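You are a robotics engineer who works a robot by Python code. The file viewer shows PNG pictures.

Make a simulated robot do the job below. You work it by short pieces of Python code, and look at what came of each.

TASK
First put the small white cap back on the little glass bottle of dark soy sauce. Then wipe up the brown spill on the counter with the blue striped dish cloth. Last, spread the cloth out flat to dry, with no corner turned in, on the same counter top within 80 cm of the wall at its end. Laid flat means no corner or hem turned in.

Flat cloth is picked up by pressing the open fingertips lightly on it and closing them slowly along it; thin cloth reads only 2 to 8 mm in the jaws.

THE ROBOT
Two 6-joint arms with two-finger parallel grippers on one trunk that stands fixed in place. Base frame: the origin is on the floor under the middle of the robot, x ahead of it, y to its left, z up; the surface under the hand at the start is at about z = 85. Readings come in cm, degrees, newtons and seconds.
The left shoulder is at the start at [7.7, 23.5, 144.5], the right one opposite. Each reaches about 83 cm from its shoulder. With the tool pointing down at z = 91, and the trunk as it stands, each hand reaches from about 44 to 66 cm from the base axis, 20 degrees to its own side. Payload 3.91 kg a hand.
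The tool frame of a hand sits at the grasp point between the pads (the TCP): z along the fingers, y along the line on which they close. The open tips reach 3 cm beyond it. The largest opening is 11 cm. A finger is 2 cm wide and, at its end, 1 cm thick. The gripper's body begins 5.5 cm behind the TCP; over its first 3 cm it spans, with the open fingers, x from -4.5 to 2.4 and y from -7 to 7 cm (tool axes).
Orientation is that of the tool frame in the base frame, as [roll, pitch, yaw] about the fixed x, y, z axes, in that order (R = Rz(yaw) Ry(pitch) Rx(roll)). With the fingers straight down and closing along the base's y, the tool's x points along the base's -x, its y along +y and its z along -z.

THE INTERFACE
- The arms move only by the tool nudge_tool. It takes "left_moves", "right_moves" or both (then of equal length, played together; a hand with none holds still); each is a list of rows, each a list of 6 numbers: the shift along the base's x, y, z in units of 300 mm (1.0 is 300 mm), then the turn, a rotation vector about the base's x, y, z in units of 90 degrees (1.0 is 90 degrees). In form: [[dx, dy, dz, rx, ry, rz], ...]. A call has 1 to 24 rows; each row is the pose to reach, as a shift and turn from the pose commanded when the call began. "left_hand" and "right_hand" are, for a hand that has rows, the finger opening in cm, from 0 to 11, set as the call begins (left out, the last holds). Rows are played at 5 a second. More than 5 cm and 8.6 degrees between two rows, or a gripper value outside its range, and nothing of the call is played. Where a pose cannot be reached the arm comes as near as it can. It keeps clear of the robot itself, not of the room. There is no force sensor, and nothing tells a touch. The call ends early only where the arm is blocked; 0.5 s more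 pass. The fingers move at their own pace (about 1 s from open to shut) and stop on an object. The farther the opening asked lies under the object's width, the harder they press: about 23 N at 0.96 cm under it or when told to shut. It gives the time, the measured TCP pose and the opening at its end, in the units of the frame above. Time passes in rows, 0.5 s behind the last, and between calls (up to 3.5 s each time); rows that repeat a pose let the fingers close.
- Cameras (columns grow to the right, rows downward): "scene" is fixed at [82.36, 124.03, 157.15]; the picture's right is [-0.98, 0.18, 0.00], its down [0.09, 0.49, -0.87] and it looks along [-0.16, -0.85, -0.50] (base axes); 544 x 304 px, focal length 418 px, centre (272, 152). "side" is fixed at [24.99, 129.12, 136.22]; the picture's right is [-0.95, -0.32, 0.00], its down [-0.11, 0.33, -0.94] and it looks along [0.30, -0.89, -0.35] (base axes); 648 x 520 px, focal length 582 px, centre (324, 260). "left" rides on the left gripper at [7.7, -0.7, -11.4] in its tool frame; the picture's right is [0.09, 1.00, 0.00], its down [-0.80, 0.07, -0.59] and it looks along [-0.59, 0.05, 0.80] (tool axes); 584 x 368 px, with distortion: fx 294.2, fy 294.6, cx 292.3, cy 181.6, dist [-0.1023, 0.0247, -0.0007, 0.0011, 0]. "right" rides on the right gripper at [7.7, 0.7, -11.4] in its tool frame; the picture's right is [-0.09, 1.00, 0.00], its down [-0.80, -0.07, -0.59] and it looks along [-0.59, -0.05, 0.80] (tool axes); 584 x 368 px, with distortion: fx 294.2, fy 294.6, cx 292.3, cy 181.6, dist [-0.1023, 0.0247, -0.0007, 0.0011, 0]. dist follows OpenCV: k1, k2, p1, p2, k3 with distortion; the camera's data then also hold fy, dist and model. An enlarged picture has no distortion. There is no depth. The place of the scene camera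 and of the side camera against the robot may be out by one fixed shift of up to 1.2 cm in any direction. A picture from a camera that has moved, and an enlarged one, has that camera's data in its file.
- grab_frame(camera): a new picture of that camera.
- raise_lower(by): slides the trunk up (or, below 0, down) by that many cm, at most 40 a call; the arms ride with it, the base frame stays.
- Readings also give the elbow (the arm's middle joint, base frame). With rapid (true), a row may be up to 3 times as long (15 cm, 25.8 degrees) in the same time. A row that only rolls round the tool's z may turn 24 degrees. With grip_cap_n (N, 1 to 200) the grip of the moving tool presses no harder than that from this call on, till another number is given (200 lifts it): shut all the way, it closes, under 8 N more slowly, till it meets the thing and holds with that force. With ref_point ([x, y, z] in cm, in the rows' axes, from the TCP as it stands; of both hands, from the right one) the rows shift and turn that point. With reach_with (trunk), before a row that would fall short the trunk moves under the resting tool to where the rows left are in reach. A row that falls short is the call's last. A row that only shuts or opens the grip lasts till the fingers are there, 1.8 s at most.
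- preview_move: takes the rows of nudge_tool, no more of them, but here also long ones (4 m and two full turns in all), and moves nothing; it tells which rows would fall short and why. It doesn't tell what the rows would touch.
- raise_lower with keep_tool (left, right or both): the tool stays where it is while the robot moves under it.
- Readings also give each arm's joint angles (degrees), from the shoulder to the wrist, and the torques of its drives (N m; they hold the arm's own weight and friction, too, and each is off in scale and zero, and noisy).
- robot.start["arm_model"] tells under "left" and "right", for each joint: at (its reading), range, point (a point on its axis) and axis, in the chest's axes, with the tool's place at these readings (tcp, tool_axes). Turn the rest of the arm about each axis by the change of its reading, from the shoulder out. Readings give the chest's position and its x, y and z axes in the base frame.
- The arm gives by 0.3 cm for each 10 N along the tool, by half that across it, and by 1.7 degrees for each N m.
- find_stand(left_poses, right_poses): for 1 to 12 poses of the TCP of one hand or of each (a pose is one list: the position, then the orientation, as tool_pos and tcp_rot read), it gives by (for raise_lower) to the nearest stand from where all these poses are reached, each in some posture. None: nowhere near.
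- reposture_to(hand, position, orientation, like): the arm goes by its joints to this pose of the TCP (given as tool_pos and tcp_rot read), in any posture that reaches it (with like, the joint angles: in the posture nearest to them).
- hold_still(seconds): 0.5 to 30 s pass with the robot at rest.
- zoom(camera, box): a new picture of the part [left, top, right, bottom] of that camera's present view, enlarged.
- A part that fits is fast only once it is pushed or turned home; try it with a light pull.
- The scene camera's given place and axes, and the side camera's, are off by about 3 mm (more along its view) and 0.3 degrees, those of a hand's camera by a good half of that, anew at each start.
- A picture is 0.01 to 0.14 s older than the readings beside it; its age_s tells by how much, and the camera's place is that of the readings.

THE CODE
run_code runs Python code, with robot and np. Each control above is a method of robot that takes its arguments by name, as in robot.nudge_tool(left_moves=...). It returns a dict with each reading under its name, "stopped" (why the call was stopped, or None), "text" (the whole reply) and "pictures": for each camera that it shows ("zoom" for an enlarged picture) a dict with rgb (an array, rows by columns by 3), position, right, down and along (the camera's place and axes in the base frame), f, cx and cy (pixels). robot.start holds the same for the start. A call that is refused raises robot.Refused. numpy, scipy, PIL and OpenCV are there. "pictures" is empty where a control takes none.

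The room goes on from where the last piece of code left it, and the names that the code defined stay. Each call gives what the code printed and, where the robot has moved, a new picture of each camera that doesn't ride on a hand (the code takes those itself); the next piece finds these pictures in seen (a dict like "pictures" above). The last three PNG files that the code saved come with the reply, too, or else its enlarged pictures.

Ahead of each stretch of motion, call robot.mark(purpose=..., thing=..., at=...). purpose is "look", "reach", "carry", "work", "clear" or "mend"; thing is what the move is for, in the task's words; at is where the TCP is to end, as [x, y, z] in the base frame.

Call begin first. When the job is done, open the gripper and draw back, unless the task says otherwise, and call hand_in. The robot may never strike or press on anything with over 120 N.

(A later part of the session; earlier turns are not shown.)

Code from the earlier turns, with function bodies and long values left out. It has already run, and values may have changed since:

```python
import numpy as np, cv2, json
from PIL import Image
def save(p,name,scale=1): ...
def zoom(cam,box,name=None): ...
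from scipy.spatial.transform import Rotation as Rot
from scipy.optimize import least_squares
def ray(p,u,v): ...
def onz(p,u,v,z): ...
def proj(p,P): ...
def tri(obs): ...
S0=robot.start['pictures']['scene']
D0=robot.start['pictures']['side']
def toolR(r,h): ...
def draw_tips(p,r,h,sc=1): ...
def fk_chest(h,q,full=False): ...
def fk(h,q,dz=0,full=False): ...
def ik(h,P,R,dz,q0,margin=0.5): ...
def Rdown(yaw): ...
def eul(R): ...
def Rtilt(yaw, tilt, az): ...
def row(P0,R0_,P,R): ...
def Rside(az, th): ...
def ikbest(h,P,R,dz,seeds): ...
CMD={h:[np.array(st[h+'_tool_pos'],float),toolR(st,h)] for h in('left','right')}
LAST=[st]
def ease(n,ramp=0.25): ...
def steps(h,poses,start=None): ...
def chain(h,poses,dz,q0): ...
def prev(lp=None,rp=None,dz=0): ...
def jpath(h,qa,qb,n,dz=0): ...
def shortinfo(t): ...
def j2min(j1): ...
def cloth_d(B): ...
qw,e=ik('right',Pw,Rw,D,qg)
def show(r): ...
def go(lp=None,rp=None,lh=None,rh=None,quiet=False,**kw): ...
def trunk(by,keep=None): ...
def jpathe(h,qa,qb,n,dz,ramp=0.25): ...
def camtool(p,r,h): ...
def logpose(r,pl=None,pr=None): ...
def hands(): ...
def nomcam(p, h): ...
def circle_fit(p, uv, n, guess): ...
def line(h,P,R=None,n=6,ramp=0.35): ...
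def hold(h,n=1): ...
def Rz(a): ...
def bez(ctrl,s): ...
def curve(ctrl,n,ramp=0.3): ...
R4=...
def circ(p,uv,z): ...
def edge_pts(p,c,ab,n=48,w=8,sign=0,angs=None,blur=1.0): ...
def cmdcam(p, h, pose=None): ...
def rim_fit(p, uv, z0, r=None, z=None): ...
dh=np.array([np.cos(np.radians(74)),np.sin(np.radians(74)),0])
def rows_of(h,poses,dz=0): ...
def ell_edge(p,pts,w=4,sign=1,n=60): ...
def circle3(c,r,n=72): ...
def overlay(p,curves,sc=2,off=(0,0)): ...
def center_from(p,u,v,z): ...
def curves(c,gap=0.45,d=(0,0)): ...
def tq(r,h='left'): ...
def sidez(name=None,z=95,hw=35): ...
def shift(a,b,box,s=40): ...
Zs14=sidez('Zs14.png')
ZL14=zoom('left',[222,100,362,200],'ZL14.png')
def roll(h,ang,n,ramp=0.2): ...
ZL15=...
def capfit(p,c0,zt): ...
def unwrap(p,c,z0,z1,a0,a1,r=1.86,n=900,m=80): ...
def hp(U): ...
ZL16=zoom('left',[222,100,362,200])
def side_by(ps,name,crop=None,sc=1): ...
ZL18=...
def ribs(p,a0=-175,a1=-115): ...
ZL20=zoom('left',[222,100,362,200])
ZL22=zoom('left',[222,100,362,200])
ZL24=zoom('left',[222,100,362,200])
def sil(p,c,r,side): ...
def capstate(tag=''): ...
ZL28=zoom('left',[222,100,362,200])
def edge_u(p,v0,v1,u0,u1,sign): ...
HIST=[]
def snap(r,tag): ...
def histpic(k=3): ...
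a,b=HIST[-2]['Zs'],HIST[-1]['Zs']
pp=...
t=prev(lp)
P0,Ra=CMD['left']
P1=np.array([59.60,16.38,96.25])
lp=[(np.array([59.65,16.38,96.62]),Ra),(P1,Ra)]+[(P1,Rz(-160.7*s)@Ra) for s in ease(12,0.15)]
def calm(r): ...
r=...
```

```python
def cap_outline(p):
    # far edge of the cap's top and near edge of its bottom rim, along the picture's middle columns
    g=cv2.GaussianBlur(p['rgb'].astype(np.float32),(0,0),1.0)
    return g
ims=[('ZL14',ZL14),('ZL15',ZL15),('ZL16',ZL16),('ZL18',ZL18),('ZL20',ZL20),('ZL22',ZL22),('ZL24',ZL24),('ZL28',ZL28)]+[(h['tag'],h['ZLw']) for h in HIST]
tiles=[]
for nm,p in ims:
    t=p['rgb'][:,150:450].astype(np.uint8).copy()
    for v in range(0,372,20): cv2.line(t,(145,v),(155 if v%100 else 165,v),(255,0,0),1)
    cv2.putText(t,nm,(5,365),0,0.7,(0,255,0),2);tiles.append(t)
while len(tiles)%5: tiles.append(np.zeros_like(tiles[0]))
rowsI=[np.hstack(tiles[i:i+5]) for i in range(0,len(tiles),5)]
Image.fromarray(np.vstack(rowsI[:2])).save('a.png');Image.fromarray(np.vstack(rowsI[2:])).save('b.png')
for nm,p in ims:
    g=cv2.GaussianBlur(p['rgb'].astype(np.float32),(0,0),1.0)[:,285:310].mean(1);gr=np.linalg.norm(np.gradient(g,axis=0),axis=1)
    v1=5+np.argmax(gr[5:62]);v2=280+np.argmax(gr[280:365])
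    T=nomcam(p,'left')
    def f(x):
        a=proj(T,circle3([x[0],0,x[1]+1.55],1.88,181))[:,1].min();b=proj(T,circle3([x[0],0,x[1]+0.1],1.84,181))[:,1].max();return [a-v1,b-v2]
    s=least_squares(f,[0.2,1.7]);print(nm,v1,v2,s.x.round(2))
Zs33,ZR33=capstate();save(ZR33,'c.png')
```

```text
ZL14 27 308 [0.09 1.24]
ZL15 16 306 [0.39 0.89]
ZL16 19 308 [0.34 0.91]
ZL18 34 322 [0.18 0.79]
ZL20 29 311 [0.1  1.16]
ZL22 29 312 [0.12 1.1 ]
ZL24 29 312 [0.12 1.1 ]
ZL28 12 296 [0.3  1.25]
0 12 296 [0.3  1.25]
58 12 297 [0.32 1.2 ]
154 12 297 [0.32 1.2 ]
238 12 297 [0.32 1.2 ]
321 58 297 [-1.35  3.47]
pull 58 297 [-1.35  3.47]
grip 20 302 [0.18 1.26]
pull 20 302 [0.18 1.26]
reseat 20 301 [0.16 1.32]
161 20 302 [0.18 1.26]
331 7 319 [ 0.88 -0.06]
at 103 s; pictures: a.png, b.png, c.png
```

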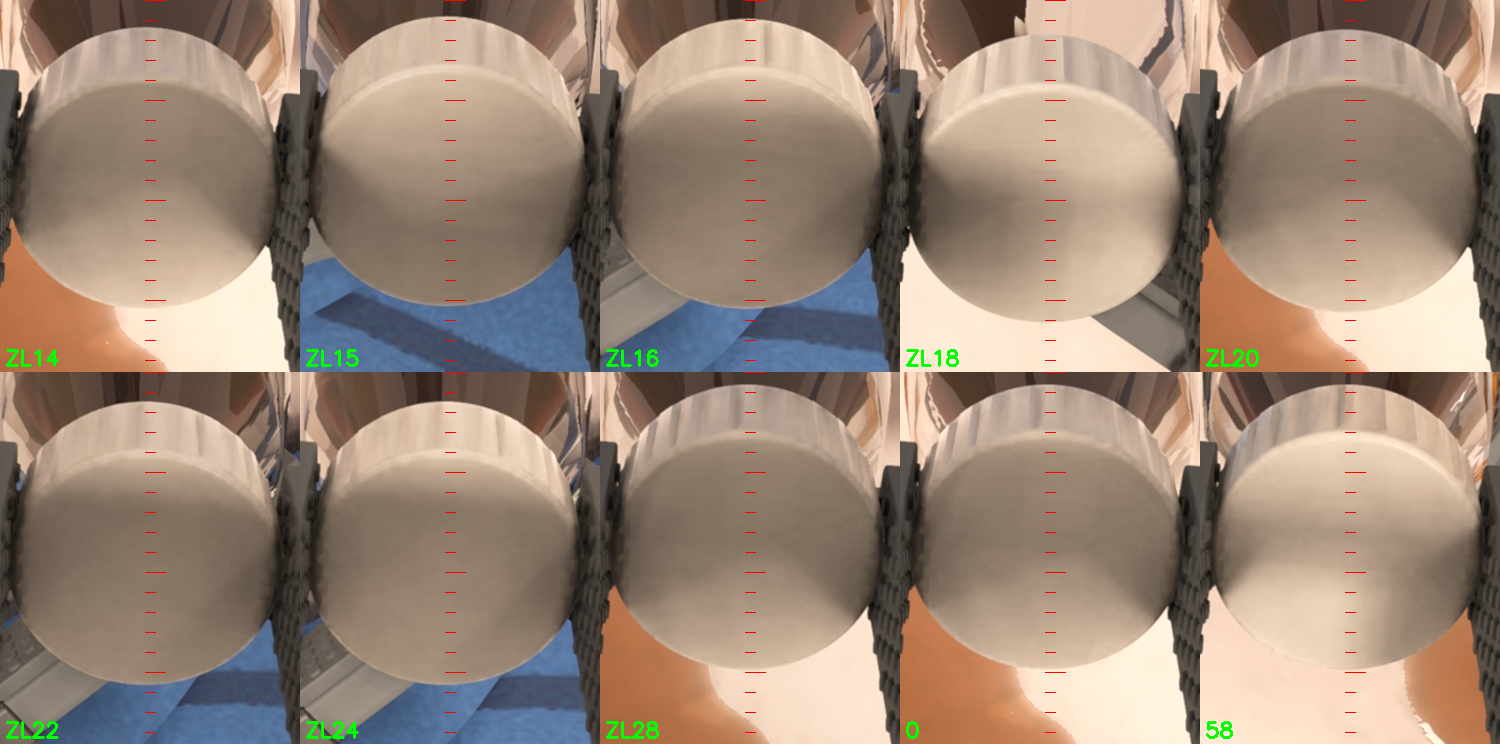

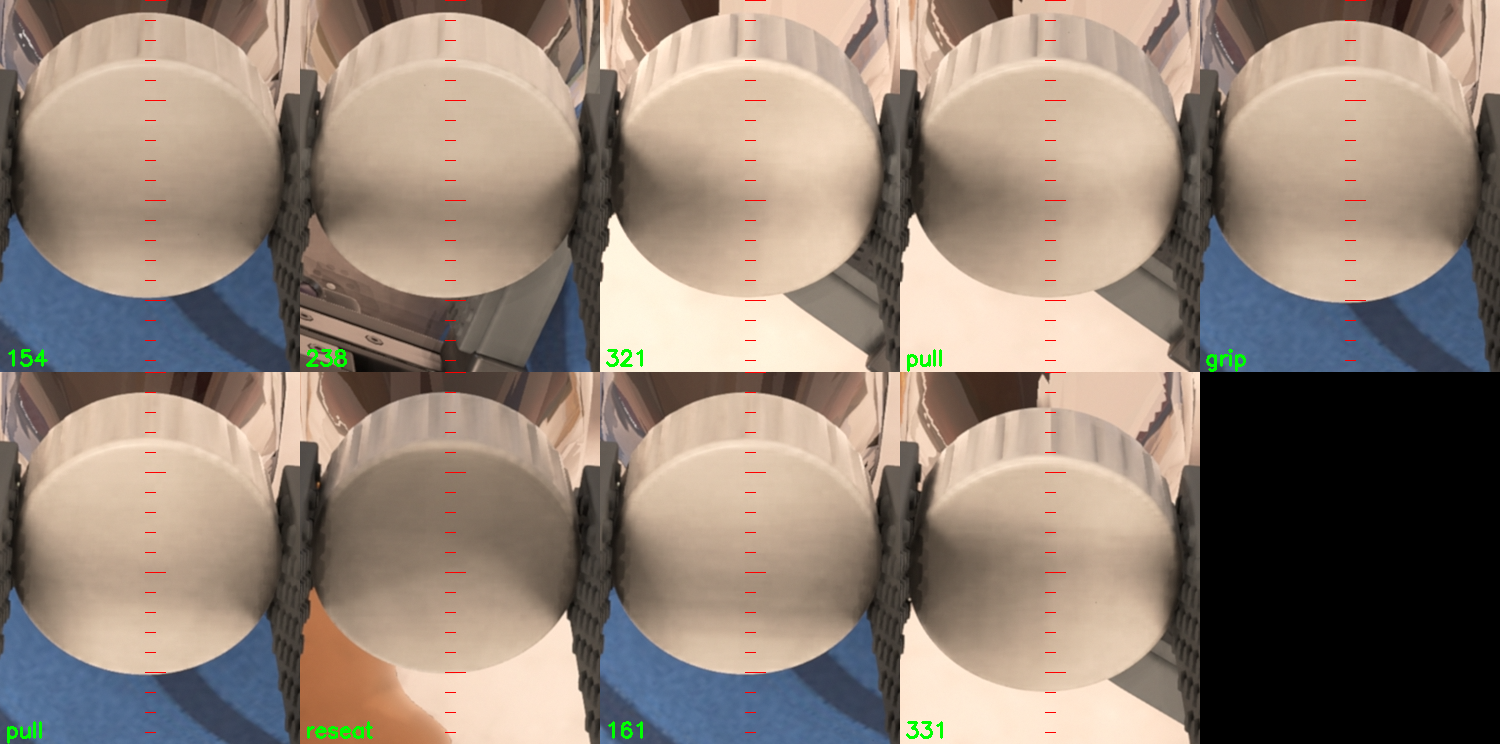

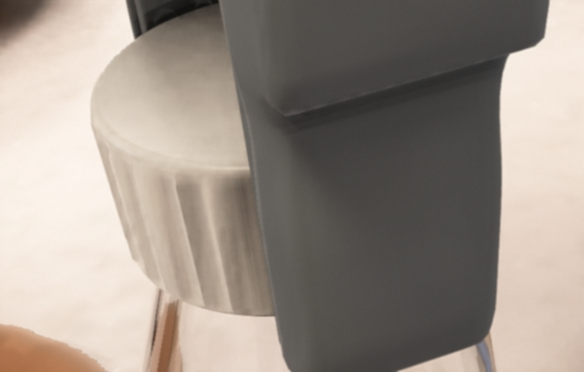

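```python
def capin(p):
    g=cv2.GaussianBlur(p['rgb'].astype(np.float32),(0,0),1.0)[:,285:310].mean(1);gr=np.linalg.norm(np.gradient(g,axis=0),axis=1)
    return int(5+np.argmax(gr[5:45])),int(280+np.argmax(gr[280:365]))
def snap(r,tag):
    Zs_,ZR_=capstate(); ZL_=zoom('left',[244,90,342,152]); ZLw=zoom('left',[222,100,362,200])
    HIST.append(dict(tag=tag,Zs=Zs_,ZR=ZR_,ZL=ZL_,ZLw=ZLw,f=(np.array([0.2,0,0]),0),r=r))
    tq(r);tq(r,'right');print(tag,'cmd yaw',eul(CMD['left'][1])[2],'cap rows in hand',capin(ZLw),'edges',edge_u(ZR_,170,200,440,500,1),edge_u(Zs_,280,300,405,432,-1))
r=go(hold('left'),lh=5.2,quiet=True)
P0,Ra=CMD['left'];P1=np.array([59.60,16.38,96.7])
lp=[(P0+(P1-P0)*0.5,Rz(4)@Ra),(P1,Rz(12)@Ra)]+[(P1,Rz(12+318.7*s)@Ra) for s in ease(16,0.12)]
r=go(lp,quiet=True);snap(r,'open')
r=go(hold('left'),lh=0.0,quiet=True);snap(r,'grip')
robot.mark(purpose='work',thing='small white cap (light pull to try it)',at=[59.6,16.38,96.92])
r=go(line('left',P1+[0,0,0.22],None,1),quiet=True);snap(r,'pull');histpic(3)
a,b=HIST[-2]['Zs'],HIST[-1]['Zs']
print('cap',shift(a,b,(310,245,415,345),30),'bottle',shift(a,b,(400,370,450,480),30),'right hand',shift(a,b,(480,310,600,420),30),'right cam',shift(HIST[-2]['ZR'],HIST[-1]['ZR'],(365,120,480,310),30))
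```

```text
left cmd [59.6  16.38 96.7 ] read [59.49, 16.48, 96.71] [179.7, 0.1, -25.7] open 5.23 q [38.4, -0.2, 0.0, 74.7, 3.1, -111.6, 164.3] tq [16.15, 1.97, -0.12, 5.98, 0.03, 0.06, 0.05]
right cmd [59.13 15.09 88.6 ] read [59.06, 14.92, 88.78] [-179.6, -72.5, 73.5] open 5.35 q [37.7, -15.0, 0.0, 30.9, 75.4, -49.4, 75.7] tq [15.21, -4.15, 0.97, 5.1, 1.0, -0.33, -0.04]
open cmd yaw -26.0 cap rows in hand (14, 294) edges 458.4 419.9
left cmd [59.6  16.38 96.7 ] read [59.46, 16.43, 96.72] [179.6, 0.2, -25.8] open 3.63 q [38.5, -0.1, 0.0, 74.6, 3.4, -111.8, 164.4] tq [16.24, 2.62, -0.02, 5.72, -0.31, 0.32, 0.1]
right cmd [59.13 15.09 88.6 ] read [59.08, 14.96, 88.81] [-179.2, -72.4, 73.2] open 5.35 q [37.9, -15.1, 0.0, 30.7, 75.4, -49.4, 75.8] tq [14.81, -3.4, 1.19, 5.02, 0.76, -0.36, -0.09]
grip cmd yaw -26.0 cap rows in hand (14, 295) edges 458.2 416.9
left cmd [59.6  16.38 96.92] read [59.55, 16.59, 96.97] [179.6, 0.2, -25.8] open 3.63 q [38.6, 0.0, 0.0, 74.9, 3.5, -112.1, 164.4] tq [16.69, 1.77, -0.19, 6.28, -0.25, 0.03, 0.06]
right cmd [59.13 15.09 88.6 ] read [59.02, 14.84, 88.7] [-179.6, -72.4, 73.6] open 5.35 q [37.8, -15.1, 0.0, 30.9, 75.4, -49.3, 75.7] tq [13.94, -3.16, 1.02, 4.82, 0.71, -0.19, -0.06]
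pull cmd yaw -26.0 cap rows in hand (14, 295) edges 459.0 412.8
cap (-4.2, -4.6, 0.98) bottle (-0.9, -0.1, 0.97) right hand (-1.1, 0.2, 0.99) right cam (0.3, -22.0, 0.93)
at 110 s; pictures: scene, side, a.png, c.png, b.png
```

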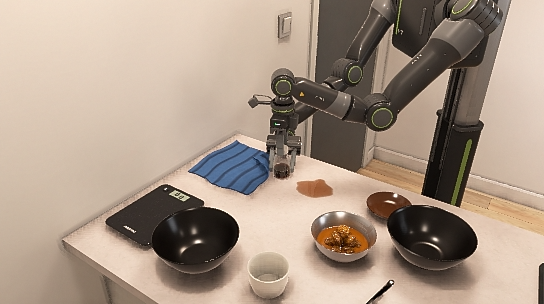

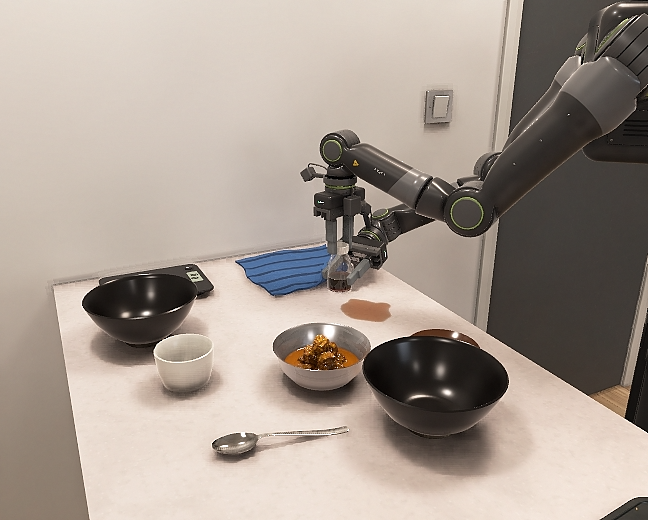

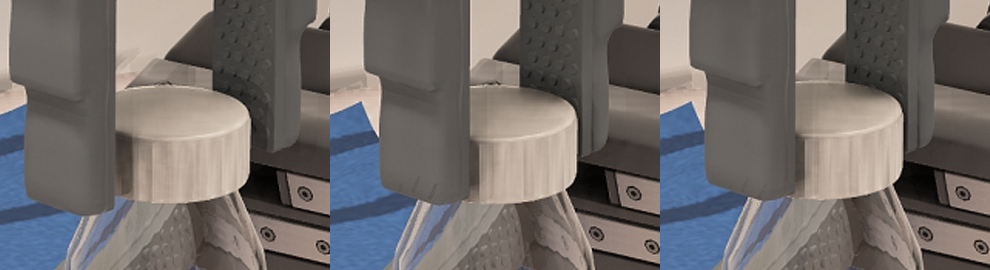

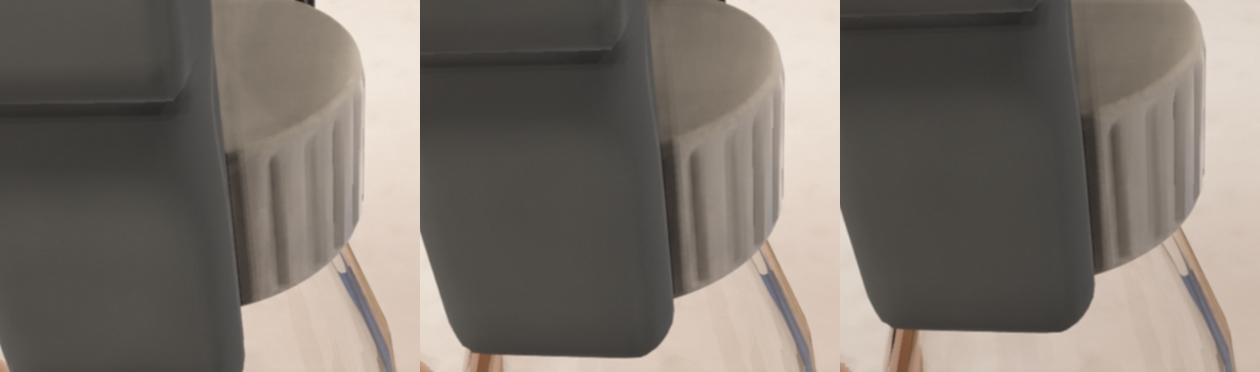

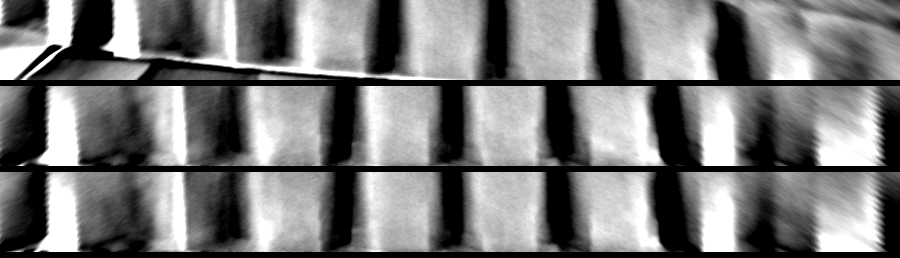

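```python
robot.mark(purpose='work',thing='small white cap',at=[59.48,16.2,96.35])
P0,Ra=CMD['left'];P1=np.array([59.48,16.20,96.35])
lp=[(np.array([59.55,16.2,96.75]),Ra),(P1,Ra)]+[(P1,Rz(-330*s)@Ra) for s in ease(21,0.1)]
r=go(lp,quiet=True);snap(r,'661');histpic(3)
```

```text
left cmd [59.48 16.2  96.35] read [59.34, 16.25, 96.73] [179.8, 0.2, 4.0] open 3.63 q [38.4, -0.5, 0.0, 74.7, 2.8, -111.6, -165.8] tq [13.78, 2.83, -0.04, 4.58, -0.26, 0.58, 0.02]
right cmd [59.13 15.09 88.6 ] read [58.92, 14.88, 88.73] [-179.3, -72.3, 73.4] open 5.35 q [37.9, -15.0, 0.0, 30.7, 75.4, -49.3, 75.8] tq [16.19, -4.05, 1.12, 5.7, 1.14, -0.45, -0.06]
661 cmd yaw 4.0 cap rows in hand (5, 295) edges 486.9 424.1
at 115 s; pictures: scene, side, a.png, c.png, b.png
```

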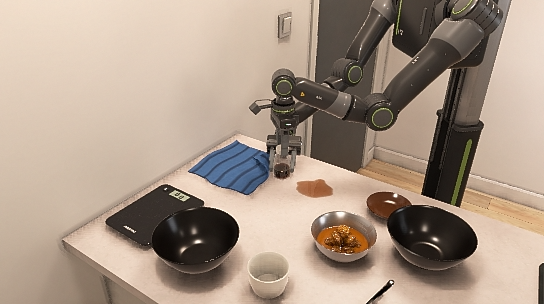

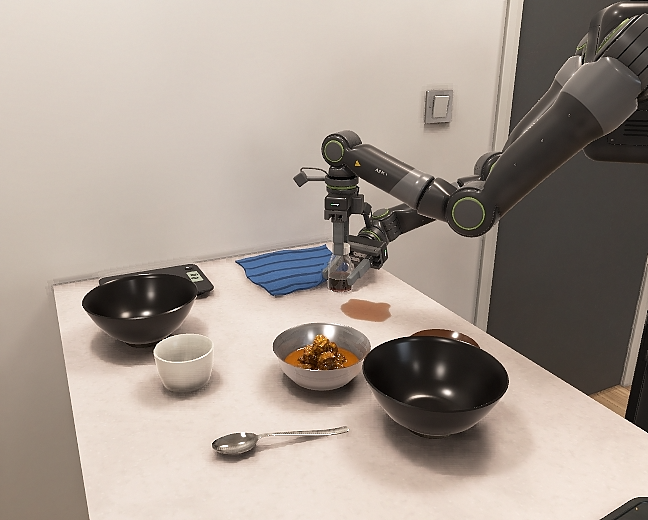

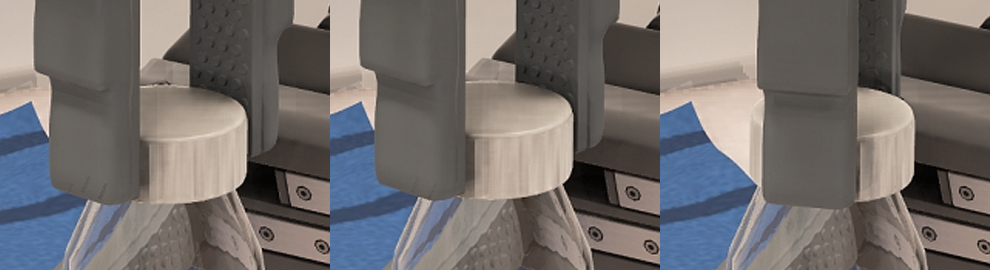

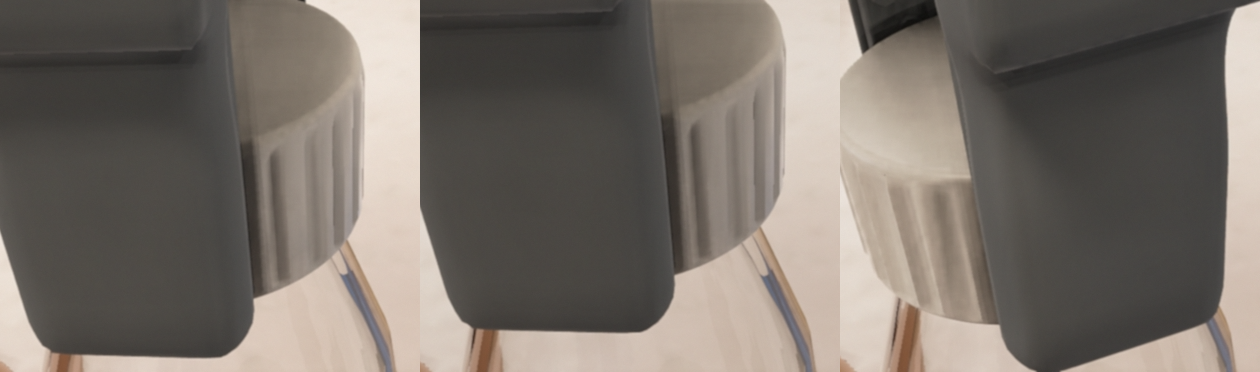

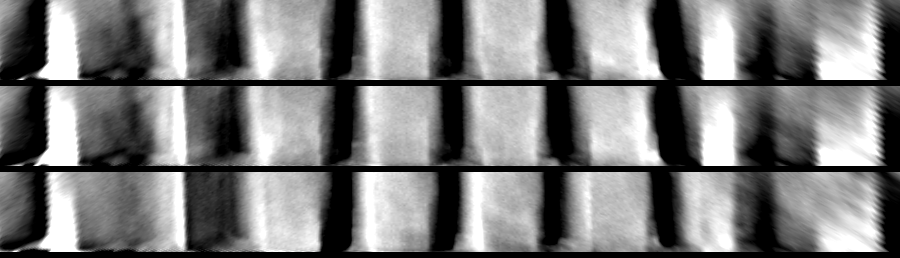

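```python
P0,Ra=CMD['left']
robot.mark(purpose='clear',thing='small white cap',at=[59.56,16.33,96.72])
r=go(line('left',[59.56,16.33,96.72],None,2),quiet=True)
r=go(hold('left'),hold('right'),lh=7.8,rh=7.8,quiet=True);snap(r,'released')
Zs34=sidez('a.png',z=91,hw=45)
print('bottle shift',shift(Zs14,HIST[-1]['Zs'],(400,370,450,480),30))
BS=np.array([59.62,16.3])
for tilt in(18,20,22):
    Rq=Rtilt(190,tilt,10);Pq=np.array([69.95,41.6,87.4])-3*Rq[:,2]
    print(tilt,Pq,ik('left',Pq,Rq,-11,[47,28,0,40,25,-70,0]))
for Pk,Rk in [([45,-10,108],Rtilt(60,25,30)),([47,-8,106],Rtilt(60,35,45)),([48,-8,104],Rtilt(70,45,60))]:
    q,e=ik('right',np.array(Pk,float),Rk,-11,qw);print(Pk,q.round(0),round(e,2),j2min(q[0]),fk('right',q,-11,True)[2][[3,5]].round(0).tolist())
```

```text
left cmd [59.56 16.33 96.72] read [59.38, 16.43, 96.67] [179.8, 0.3, 4.0] open 7.77 q [38.5, -0.2, 0.0, 74.6, 3.2, -111.8, -165.8] tq [16.61, 1.56, 0.01, 6.48, -0.02, 0.07, 0.02]
right cmd [59.13 15.09 88.6 ] read [59.0, 14.9, 88.94] [-179.4, -72.4, 73.3] open 7.76 q [37.3, -15.1, 0.0, 32.0, 74.6, -49.6, 76.6] tq [14.78, -3.61, 1.1, 5.02, 0.81, -0.25, -0.05]
released cmd yaw 4.0 cap rows in hand (18, 296) edges 443.1 418.0
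bottle shift (-0.3, -3.7, 0.85)
18 [69.04 41.44 90.25] (array([ 45.33,  24.01,   0.  ,  35.71,  21.07, -65.73,   0.23]), np.float64(4.948476171526404e-13))
20 [68.94 41.42 90.22] (array([ 43.22,  24.  ,   0.  ,  39.38,  20.97, -65.13,   1.1 ]), np.float64(2.6122104983270623e-14))
22 [68.84 41.4  90.18] (array([ 41.32,  23.98,   0.  ,  42.54,  20.81, -64.26,   1.87]), np.float64(5.3411946276107e-10))
[45, -10, 108] [  15.  -22.    0.  127.  -12. -114.  117.] 2.77 -9.128725782483947 [[18.0, -10.0, 103.0], [38.0, -14.0, 123.0]]
[47, -8, 106] [  15.  -16.    0.  124.    7. -112.  129.] 0.0 -9.2724513097223 [[18.0, -13.0, 102.0], [39.0, -16.0, 122.0]]
[48, -8, 104] [  13.   -5.    0.  118.   33. -101.  128.] 0.0 -8.752045606726579 [[18.0, -20.0, 100.0], [41.0, -20.0, 117.0]]
at 117 s; pictures: scene, side, a.png
```

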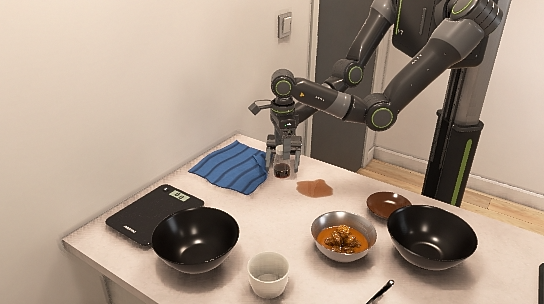

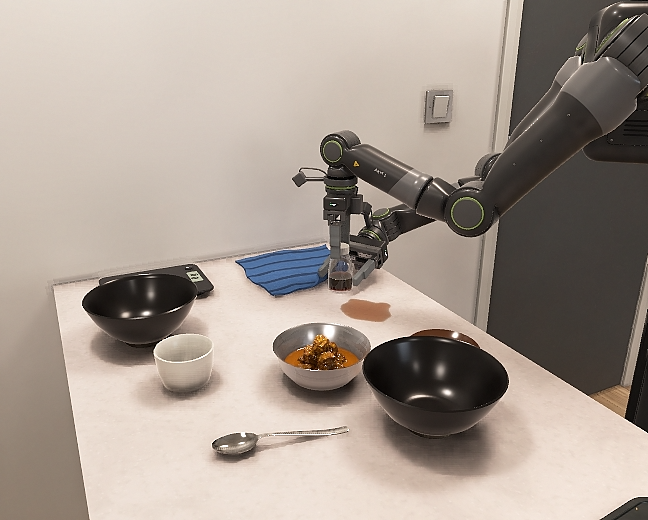

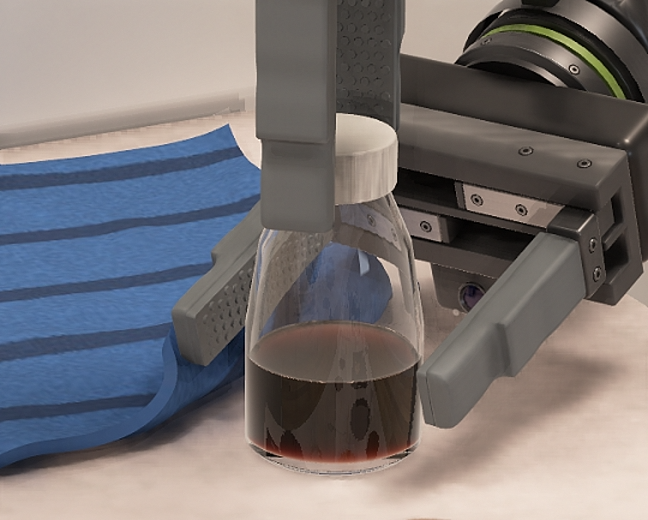

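```python
def walld(p): return (p[0]-69)*(-0.69)+(p[1]+14.5)*0.72
Pk,Rk=np.array([51,-6,103.]),Rside(68,32)
q,e=ik('right',Pk,Rk,-11,qw);J=fk('right',q,-11,True)[2];print(q.round(0),e,j2min(q[0]),J[[3,5]].round(0),walld(J[3]),walld(J[5]))
P0,Ra=CMD['right']
pts,e=curve([P0,P0-3*dh+[0,0,4],P0-12*dh+[1.5,0,8],Pk],16,0.35)
rv=Rot.from_matrix(Rk@Ra.T).as_rotvec()
rp=[(p,Rot.from_rotvec(rv*s).as_matrix()@Ra) for p,s in zip(pts,e)];rp+=[rp[-1]]*8
c=chain('right',rp[:16],-11,LAST[0]['right_joint angles']);print(np.c_[np.array(pts),c,[j2min(a) for a in c[:,0]]].round(1))
G0=np.r_[BS,93.72];G1=np.r_[BS,87.4];lp=[]
ey=ease(23,0.08);ey=np.r_[ey,1];ed=np.r_[np.zeros(10),ease(14,0.4)]
for a,d in zip(ey,ed):
    R=Rtilt(4+170*a,20*d,-6);lp.append((G0+(G1-G0)*d-3*R[:,2]+(1-a)*np.array([-0.06,0.03,0]),R))
print(steps('left',lp),steps('right',rp));t=prev(lp,rp);print(t)
if 'short' not in t and steps('left',lp)[1]<8.6:
    robot.mark(purpose='reach',thing='little glass bottle of soy sauce (to put it back in its place)',at=[float(x) for x in lp[-1][0]])
    r=go(lp,rp)
    Zs35=sidez('a.png',z=92,hw=50);L35,R35=hands();save(L35,'b.png',2);save(R35,'c.png',2)
```

```text
[ 15.  -1.   0. 106.  50. -87. 129.] 7.359288846659397e-14 -9.101306068414258 [[ 19. -23. 100.]
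 [ 45. -21. 113.]] 28.67415373903838 11.956201208855017
[[ 59.1  15.   88.8  40.4 -14.6   0.   25.9  78.8 -48.6  72.5   0.  -15.9]
 [ 59.   14.5  89.3  37.8 -14.6   0.   31.8  74.3 -49.7  77.4   0.  -15.2]
 [ 58.8  13.7  90.1  34.7 -14.7   0.   39.2  68.9 -51.7  83.4   0.  -14.4]
 [ 58.5  12.5  91.2  31.6 -14.5   0.   47.1  63.6 -54.5  89.5   0.  -13.6]
 [ 58.2  10.9  92.4  28.5 -14.    0.   55.3  58.9 -58.   95.5   0.  -12.8]
 [ 57.6   8.8  93.8  25.7 -13.3   0.   63.6  54.9 -62.1 101.1   0.  -12. ]
 [ 57.    6.7  95.1  23.3 -12.2   0.   71.   52.2 -66.2 105.9   0.  -11.4]
 [ 56.3   4.5  96.4  21.3 -11.    0.   77.6  50.3 -70.1 110.    0.  -10.9]
 [ 55.5   2.4  97.7  19.7  -9.5   0.   83.7  49.1 -73.8 113.8   0.  -10.4]
 [ 54.6   0.4  99.   18.2  -7.8   0.   89.5  48.5 -77.3 117.4   0.  -10. ]
 [ 53.6  -1.6 100.2  17.   -5.9   0.   94.8  48.4 -80.6 120.9   0.   -9.7]
 [ 52.7  -3.2 101.2  16.1  -4.2   0.   99.   48.6 -83.1 123.7   0.   -9.5]
 [ 52.   -4.5 102.   15.5  -2.7   0.  102.2  49.  -85.  125.9   0.   -9.3]
 [ 51.4  -5.3 102.5  15.   -1.5   0.  104.4  49.4 -86.2 127.6   0.   -9.2]
 [ 51.1  -5.8 102.9  14.8  -0.8   0.  105.7  49.7 -86.9 128.5   0.   -9.1]
 [ 51.   -6.  103.   14.7  -0.6   0.  106.1  49.8 -87.2 128.9   0.   -9.1]]
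(np.float64(0.78), np.float64(8.37)) (np.float64(2.59), np.float64(1.5))
right hand would fall short: row 4, 5, 6, 7, 8, 9, 10, 11, 12, 13, 14, 15, 16, 17, 18, 19, 20, 21, 22, 23, 24 (row 4: the arm would meet the robot's body; short by 1.1 cm and 1.0 degrees; another posture of the arm reaches the last pose; with reach_with the robot looks for a place from which the rows are in reach)
at 117 s; pictures: scene, side
```

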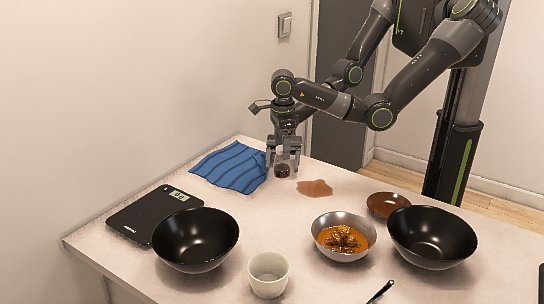

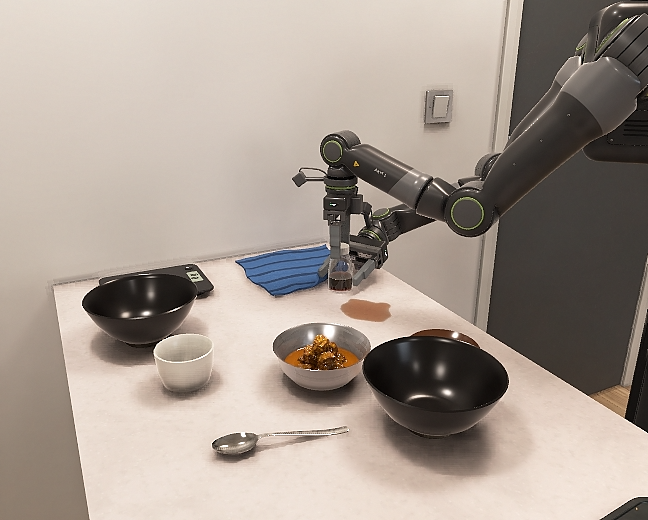

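```python
Pk,Rk=np.array([44,-7,104.]),Rside(70,32)
q,e=ik('right',Pk,Rk,-11,qw);J=fk('right',q,-11,True)[2];print(q.round(0),e,j2min(q[0]),J[[3,5]].round(0),walld(J[3]),walld(J[5]))
P0,Ra=CMD['right']
pts,e=curve([P0,P0-3*dh+[0.3,0,3],P0-13*dh+[3,0,7],Pk],17,0.35)
rp=[(p,Rside(74+np.interp(s,[0,0.12,0.35,0.6,1],[0,3,7,5,-4]),17.5+14.5*s)) for p,s in zip(pts,e)];rp+=[rp[-1]]*7
c=chain('right',rp[:17],-11,LAST[0]['right_joint angles']);print(np.c_[np.array(pts),c,[j2min(a) for a in c[:,0]],[walld(p-19*R[:,2]) for p,R in rp[:17]]].round(1))
print(steps('left',lp),steps('right',rp));t=prev(lp,rp);print(t)
```

```text
[  6.  -1.   0. 120.  51. -94. 130.] 6.498732930756431e-13 -6.782408328256049 [[ 14. -23.  99.]
 [ 38. -22. 114.]] 32.391729412052214 15.558536326053614
[[ 59.1  14.9  88.8  40.7 -14.5   0.   25.3  79.1 -48.8  72.1   0.  -16.   18.9]
 [ 59.   14.4  89.3  38.8 -14.2   0.   30.   75.5 -50.5  76.    0.  -15.5  18.4]
 [ 58.9  13.4  90.   36.7 -13.7   0.   35.8  71.2 -53.3  80.8   0.  -14.9  17.6]
 [ 58.6  12.   90.9  34.5 -12.8   0.   42.3  67.2 -57.3  85.5   0.  -14.3  16.5]
 [ 58.2  10.2  92.   31.9 -11.8   0.   49.7  63.7 -62.   90.4   0.  -13.7  15.2]
 [ 57.5   8.   93.4  29.4 -10.3   0.   57.5  61.  -67.5  95.    0.  -13.   13.9]
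 [ 56.4   5.8  94.8  26.8  -8.9   0.   65.4  59.1 -72.9  99.2   0.  -12.3  12.7]
 [ 55.1   3.6  96.1  23.5  -7.8   0.   74.2  57.1 -76.9 103.9   0.  -11.4  12.3]
 [ 53.6   1.5  97.5  20.4  -6.7   0.   82.3  55.7 -80.6 108.3   0.  -10.6  12.2]
 [ 52.   -0.4  98.8  17.4  -5.7   0.   90.1  54.6 -83.8 112.5   0.   -9.8  12.3]
 [ 50.2  -2.2 100.1  14.3  -4.8   0.   98.   53.3 -86.4 117.    0.   -9.   12.9]
 [ 48.4  -3.8 101.3  11.5  -3.9   0.  104.9  52.4 -88.7 121.1   0.   -8.3  13.6]
 [ 46.8  -5.  102.3   9.4  -3.    0.  110.4  51.8 -90.5 124.3   0.   -7.7  14.2]
 [ 45.6  -5.9 103.    7.9  -2.3   0.  114.5  51.5 -91.9 126.9   0.   -7.3  14.8]
 [ 44.7  -6.5 103.6   6.8  -1.7   0.  117.3  51.3 -92.8 128.7   0.   -7.   15.2]
 [ 44.2  -6.9 103.9   6.2  -1.4   0.  119.   51.2 -93.4 129.8   0.   -6.8  15.5]
 [ 44.   -7.  104.    6.   -1.2   0.  119.6  51.2 -93.5 130.2   0.   -6.8  15.6]]
(np.float64(0.78), np.float64(8.37)) (np.float64(2.88), np.float64(2.42))
every row is in reach
at 117 s; pictures: scene, side
```

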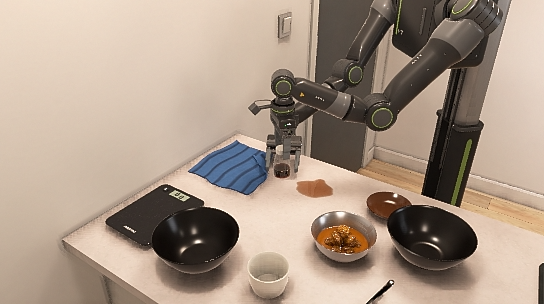

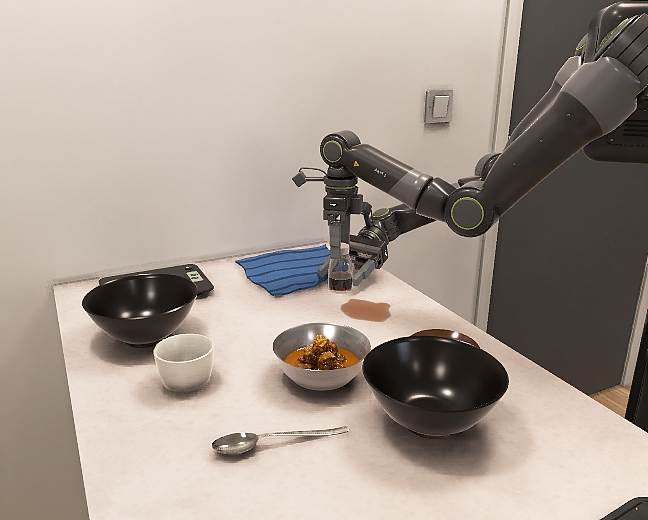

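```python
sw=tri([(S0,285,24),(D0,438,106)]);print(sw,walld(sw[0]))
if walld(sw[0])<4:
    robot.mark(purpose='reach',thing='little glass bottle of soy sauce (to put it back in its place)',at=[float(x) for x in lp[-1][0]])
    r=go(lp,rp)
    Zs35=sidez('a.png',z=92,hw=50);L35,R35=hands();save(L35,'b.png',2);save(R35,'c.png',2)
```

```text
(array([ 47.72, -34.2 , 119.99]), [0.39, 0.39]) 0.4991999999999983
clock 122.5
stopped None
left_tool_pos [58.37, 16.38, 90.28]
left_tcp_rot [-179.9, 19.9, 174.0]
left_opening 7.77
left_joint angles [22.8, -3.9, 0.0, 84.7, -2.7, -86.7, 0.3]
left_joint torques [13.27, -0.25, 0.01, 6.66, -0.03, 0.35, 0.05]
right_tool_pos [43.88, -7.15, 104.29]
right_tcp_rot [-179.8, -58.2, 70.2]
right_opening 7.76
right_joint angles [5.7, -1.0, 0.0, 121.0, 51.8, -94.1, 130.9]
right_joint torques [7.69, -1.22, 1.1, 4.64, 0.74, 0.48, -0.07]
chest position [0.39, 0.02, 133.48]
at 122 s; pictures: scene, side, a.png, b.png, c.png
```

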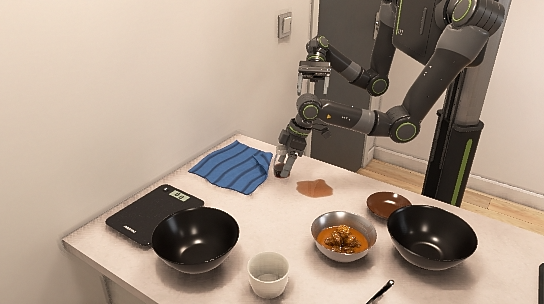

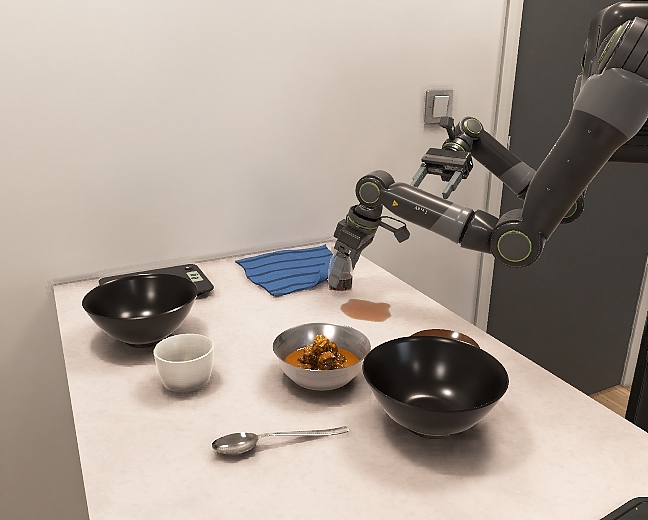

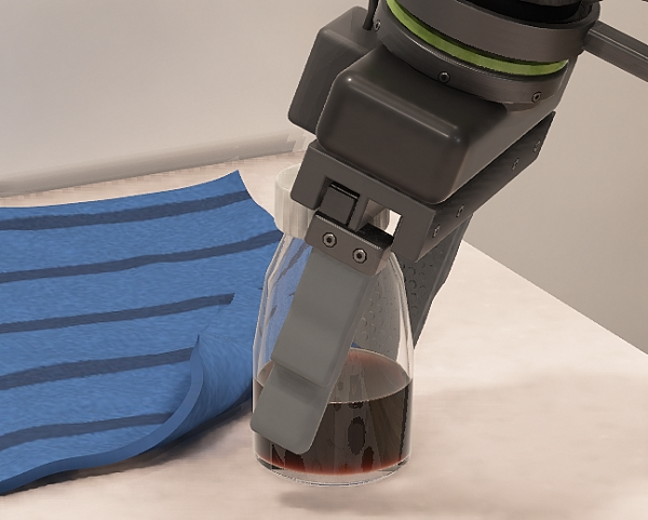

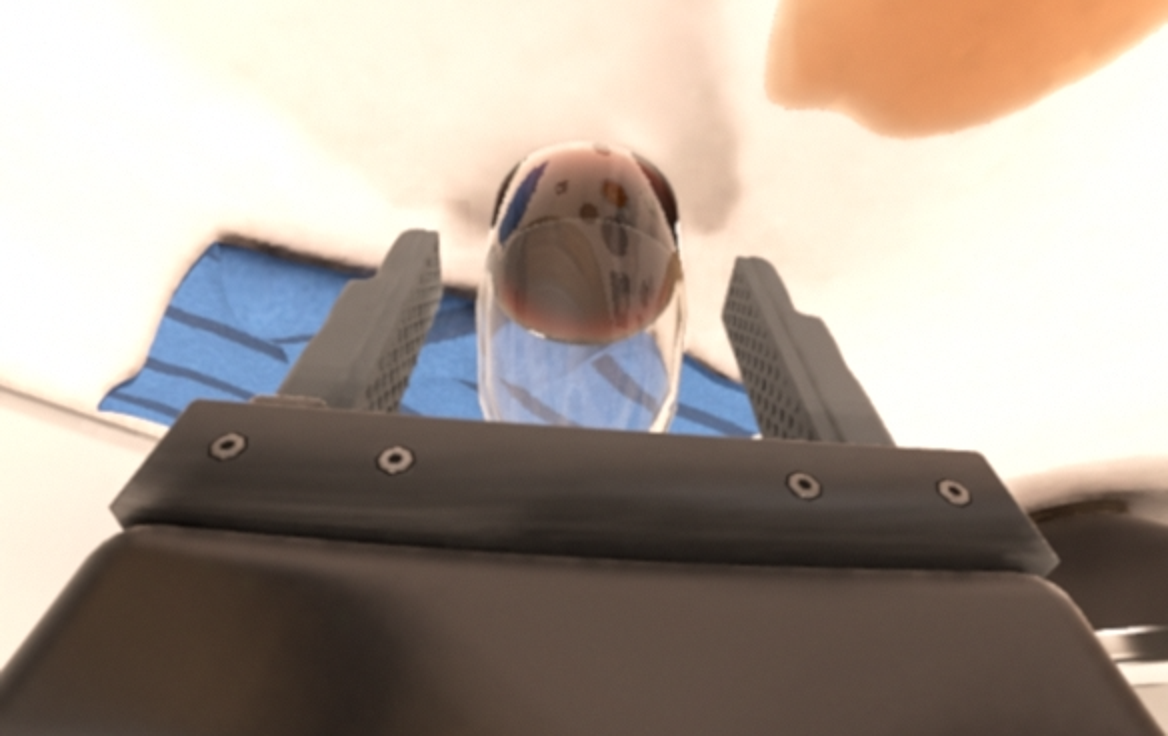

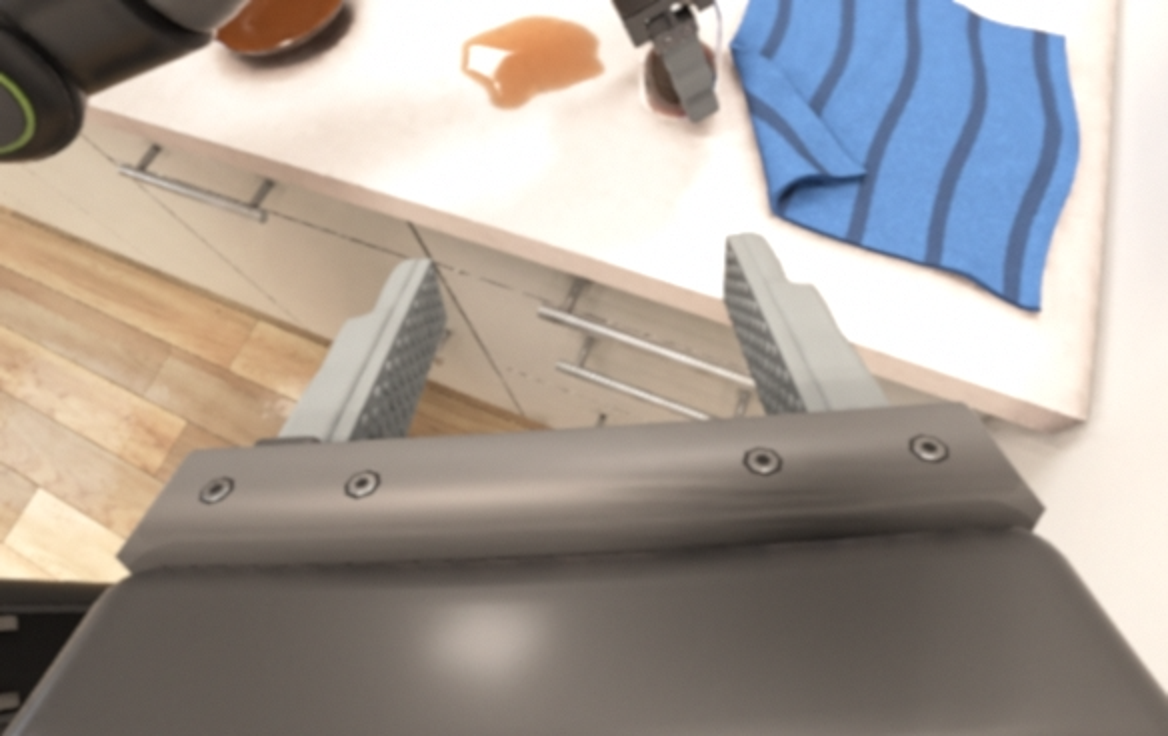

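```python
r=go(hold('left'),lh=0.0,quiet=True);tq(r)
ZLk=zoom('left',[200,50,384,215])
if 5.0<r['left_opening']<5.7:
    Rk0=CMD['left'][1];Gs=np.r_[BS,87.4];Gh=np.array([69.98,41.58,87.38])
    pts,e=curve([Gs,Gs+[0,0,5],Gs+[1,7,3],Gh+[-6,-4,3],Gh+[0,0,5],Gh],20,0.45)
    lp=[]
    for C,s in zip(pts,e):
        R=Rz(16*np.clip((s-0.05)/0.9,0,1))@Rk0; lp.append((C-3*R[:,2],R))
    t=prev(lp);print(t,steps('left',lp))
    if 'short' not in t:
        robot.mark(purpose='carry',thing='little glass bottle of soy sauce (back to its place)',at=[float(x) for x in lp[-1][0]])
        r=go(lp,quiet=True);tq(r)
        ZLk2=zoom('left',[200,50,384,215]);side_by([ZLk,ZLk2],'b.png')
        Zs36=zoom('side',[190,235,310,345],'a.png')
```

```text
left cmd [58.6  16.41 90.22] read [58.38, 16.5, 90.36] [180.0, 20.0, 174.0] open 5.32 q [22.8, -3.9, 0.0, 84.7, -2.7, -86.5, 0.3] tq [11.7, 0.55, 0.07, 5.73, 0.07, 0.13, 0.13]
every row is in reach (np.float64(2.79), np.float64(1.62))
left cmd [68.97 41.4  90.2 ] read [68.8, 41.53, 90.35] [179.8, 20.0, -169.8] open 5.32 q [41.4, 24.4, 0.0, 43.5, 20.9, -67.1, 2.2] tq [17.01, 7.45, -0.04, 5.63, -0.1, 0.45, 0.01]
at 128 s; pictures: scene, side, b.png, a.png
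```

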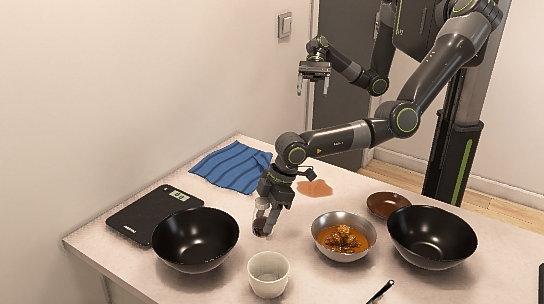

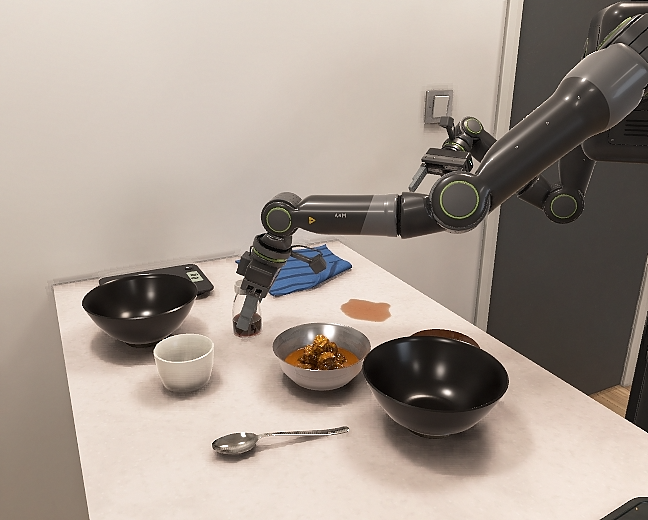

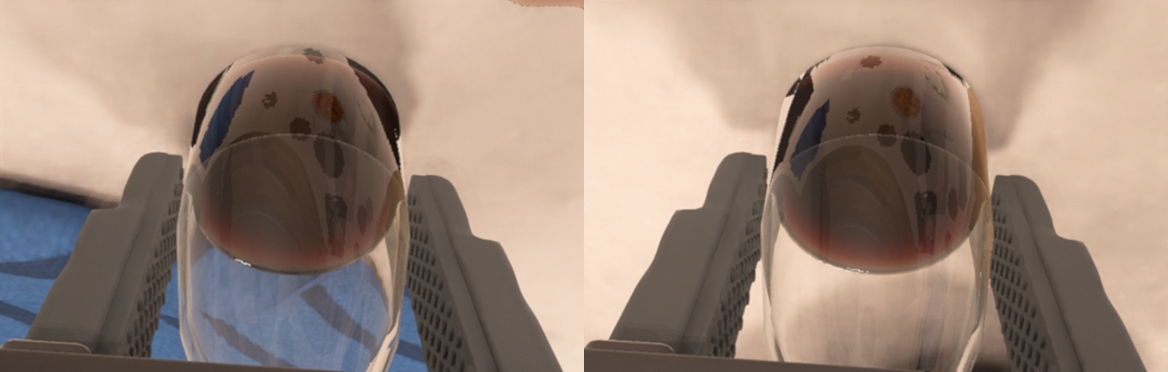

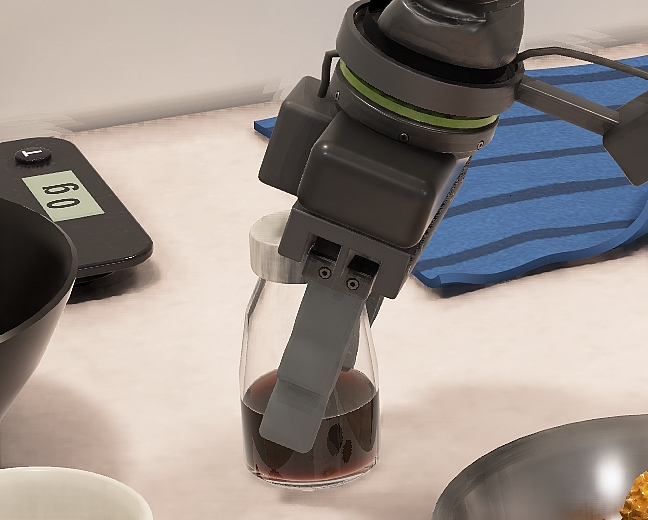

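```python
def ortho(p,z=85.3,xr=(25,95),yr=(-20,60),s=13,grid=5,marks=()):
    W=int((yr[1]-yr[0])*s);H=int((xr[1]-xr[0])*s)
    Y=yr[1]-np.arange(W)/s;X=xr[1]-np.arange(H)/s
    XX,YY=np.meshgrid(X,Y,indexing='ij');P=np.stack([XX,YY,np.full_like(XX,z)],-1).reshape(-1,3)-np.array(p['position'])
    c=np.stack([P@np.array(p['right']),P@np.array(p['down']),P@np.array(p['along'])],1)
    x=c[:,0]/c[:,2];y=c[:,1]/c[:,2];bad=(c[:,2]<1)|(x*x+y*y>2.2)
    if p.get('dist') is not None:
        k1,k2,p1,p2,_=p['dist'];r2=x*x+y*y;f=1+k1*r2+k2*r2*r2
        x,y=x*f+2*p1*x*y+p2*(r2+2*x*x),y*f+p1*(r2+2*y*y)+2*p2*x*y
    u=x*p['f']+p['cx'];v=y*p.get('fy',p['f'])+p['cy'];u[bad]=-10
    im=cv2.remap(p['rgb'].astype(np.uint8),u.reshape(H,W).astype(np.float32),v.reshape(H,W).astype(np.float32),cv2.INTER_CUBIC)
    if grid:
        ov=im.copy()
        for x_ in np.arange(np.ceil(xr[0]/grid)*grid,xr[1],grid):
            j=int((xr[1]-x_)*s);cv2.line(ov,(0,j),(W,j),(0,160,0),1);cv2.putText(im,f'{x_:.0f}',(2,j-2),0,0.45,(255,0,0),1);cv2.putText(ov,f'{x_:.0f}',(2,j-2),0,0.45,(255,0,0),1)
        for y_ in np.arange(np.ceil(yr[0]/grid)*grid,yr[1],grid):
            i=int((yr[1]-y_)*s);cv2.line(ov,(i,0),(i,H),(0,160,0),1);cv2.putText(im,f'{y_:.0f}',(i+2,12),0,0.45,(255,0,0),1);cv2.putText(ov,f'{y_:.0f}',(i+2,12),0,0.45,(255,0,0),1)
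        im=cv2.addWeighted(im,0.7,ov,0.3,0)
    for m in marks: cv2.circle(im,(int((yr[1]-m[1])*s),int((xr[1]-m[0])*s)),4,(255,0,0),-1)
    return im
def sv(im,name): Image.fromarray(im).save(name)
ZRw=zoom('right',[200,0,584,200])
sv(ortho(ZRw,85.5,(35,95),(-18,45),15),'a.png')
sv(ortho(R4,85.3,(25,95),(-18,60),12),'b.png')
sv(ortho(S0,85.3,(15,100),(-20,70),11),'c.png')
```

```text
at 128 s; pictures: a.png, b.png, c.png
```

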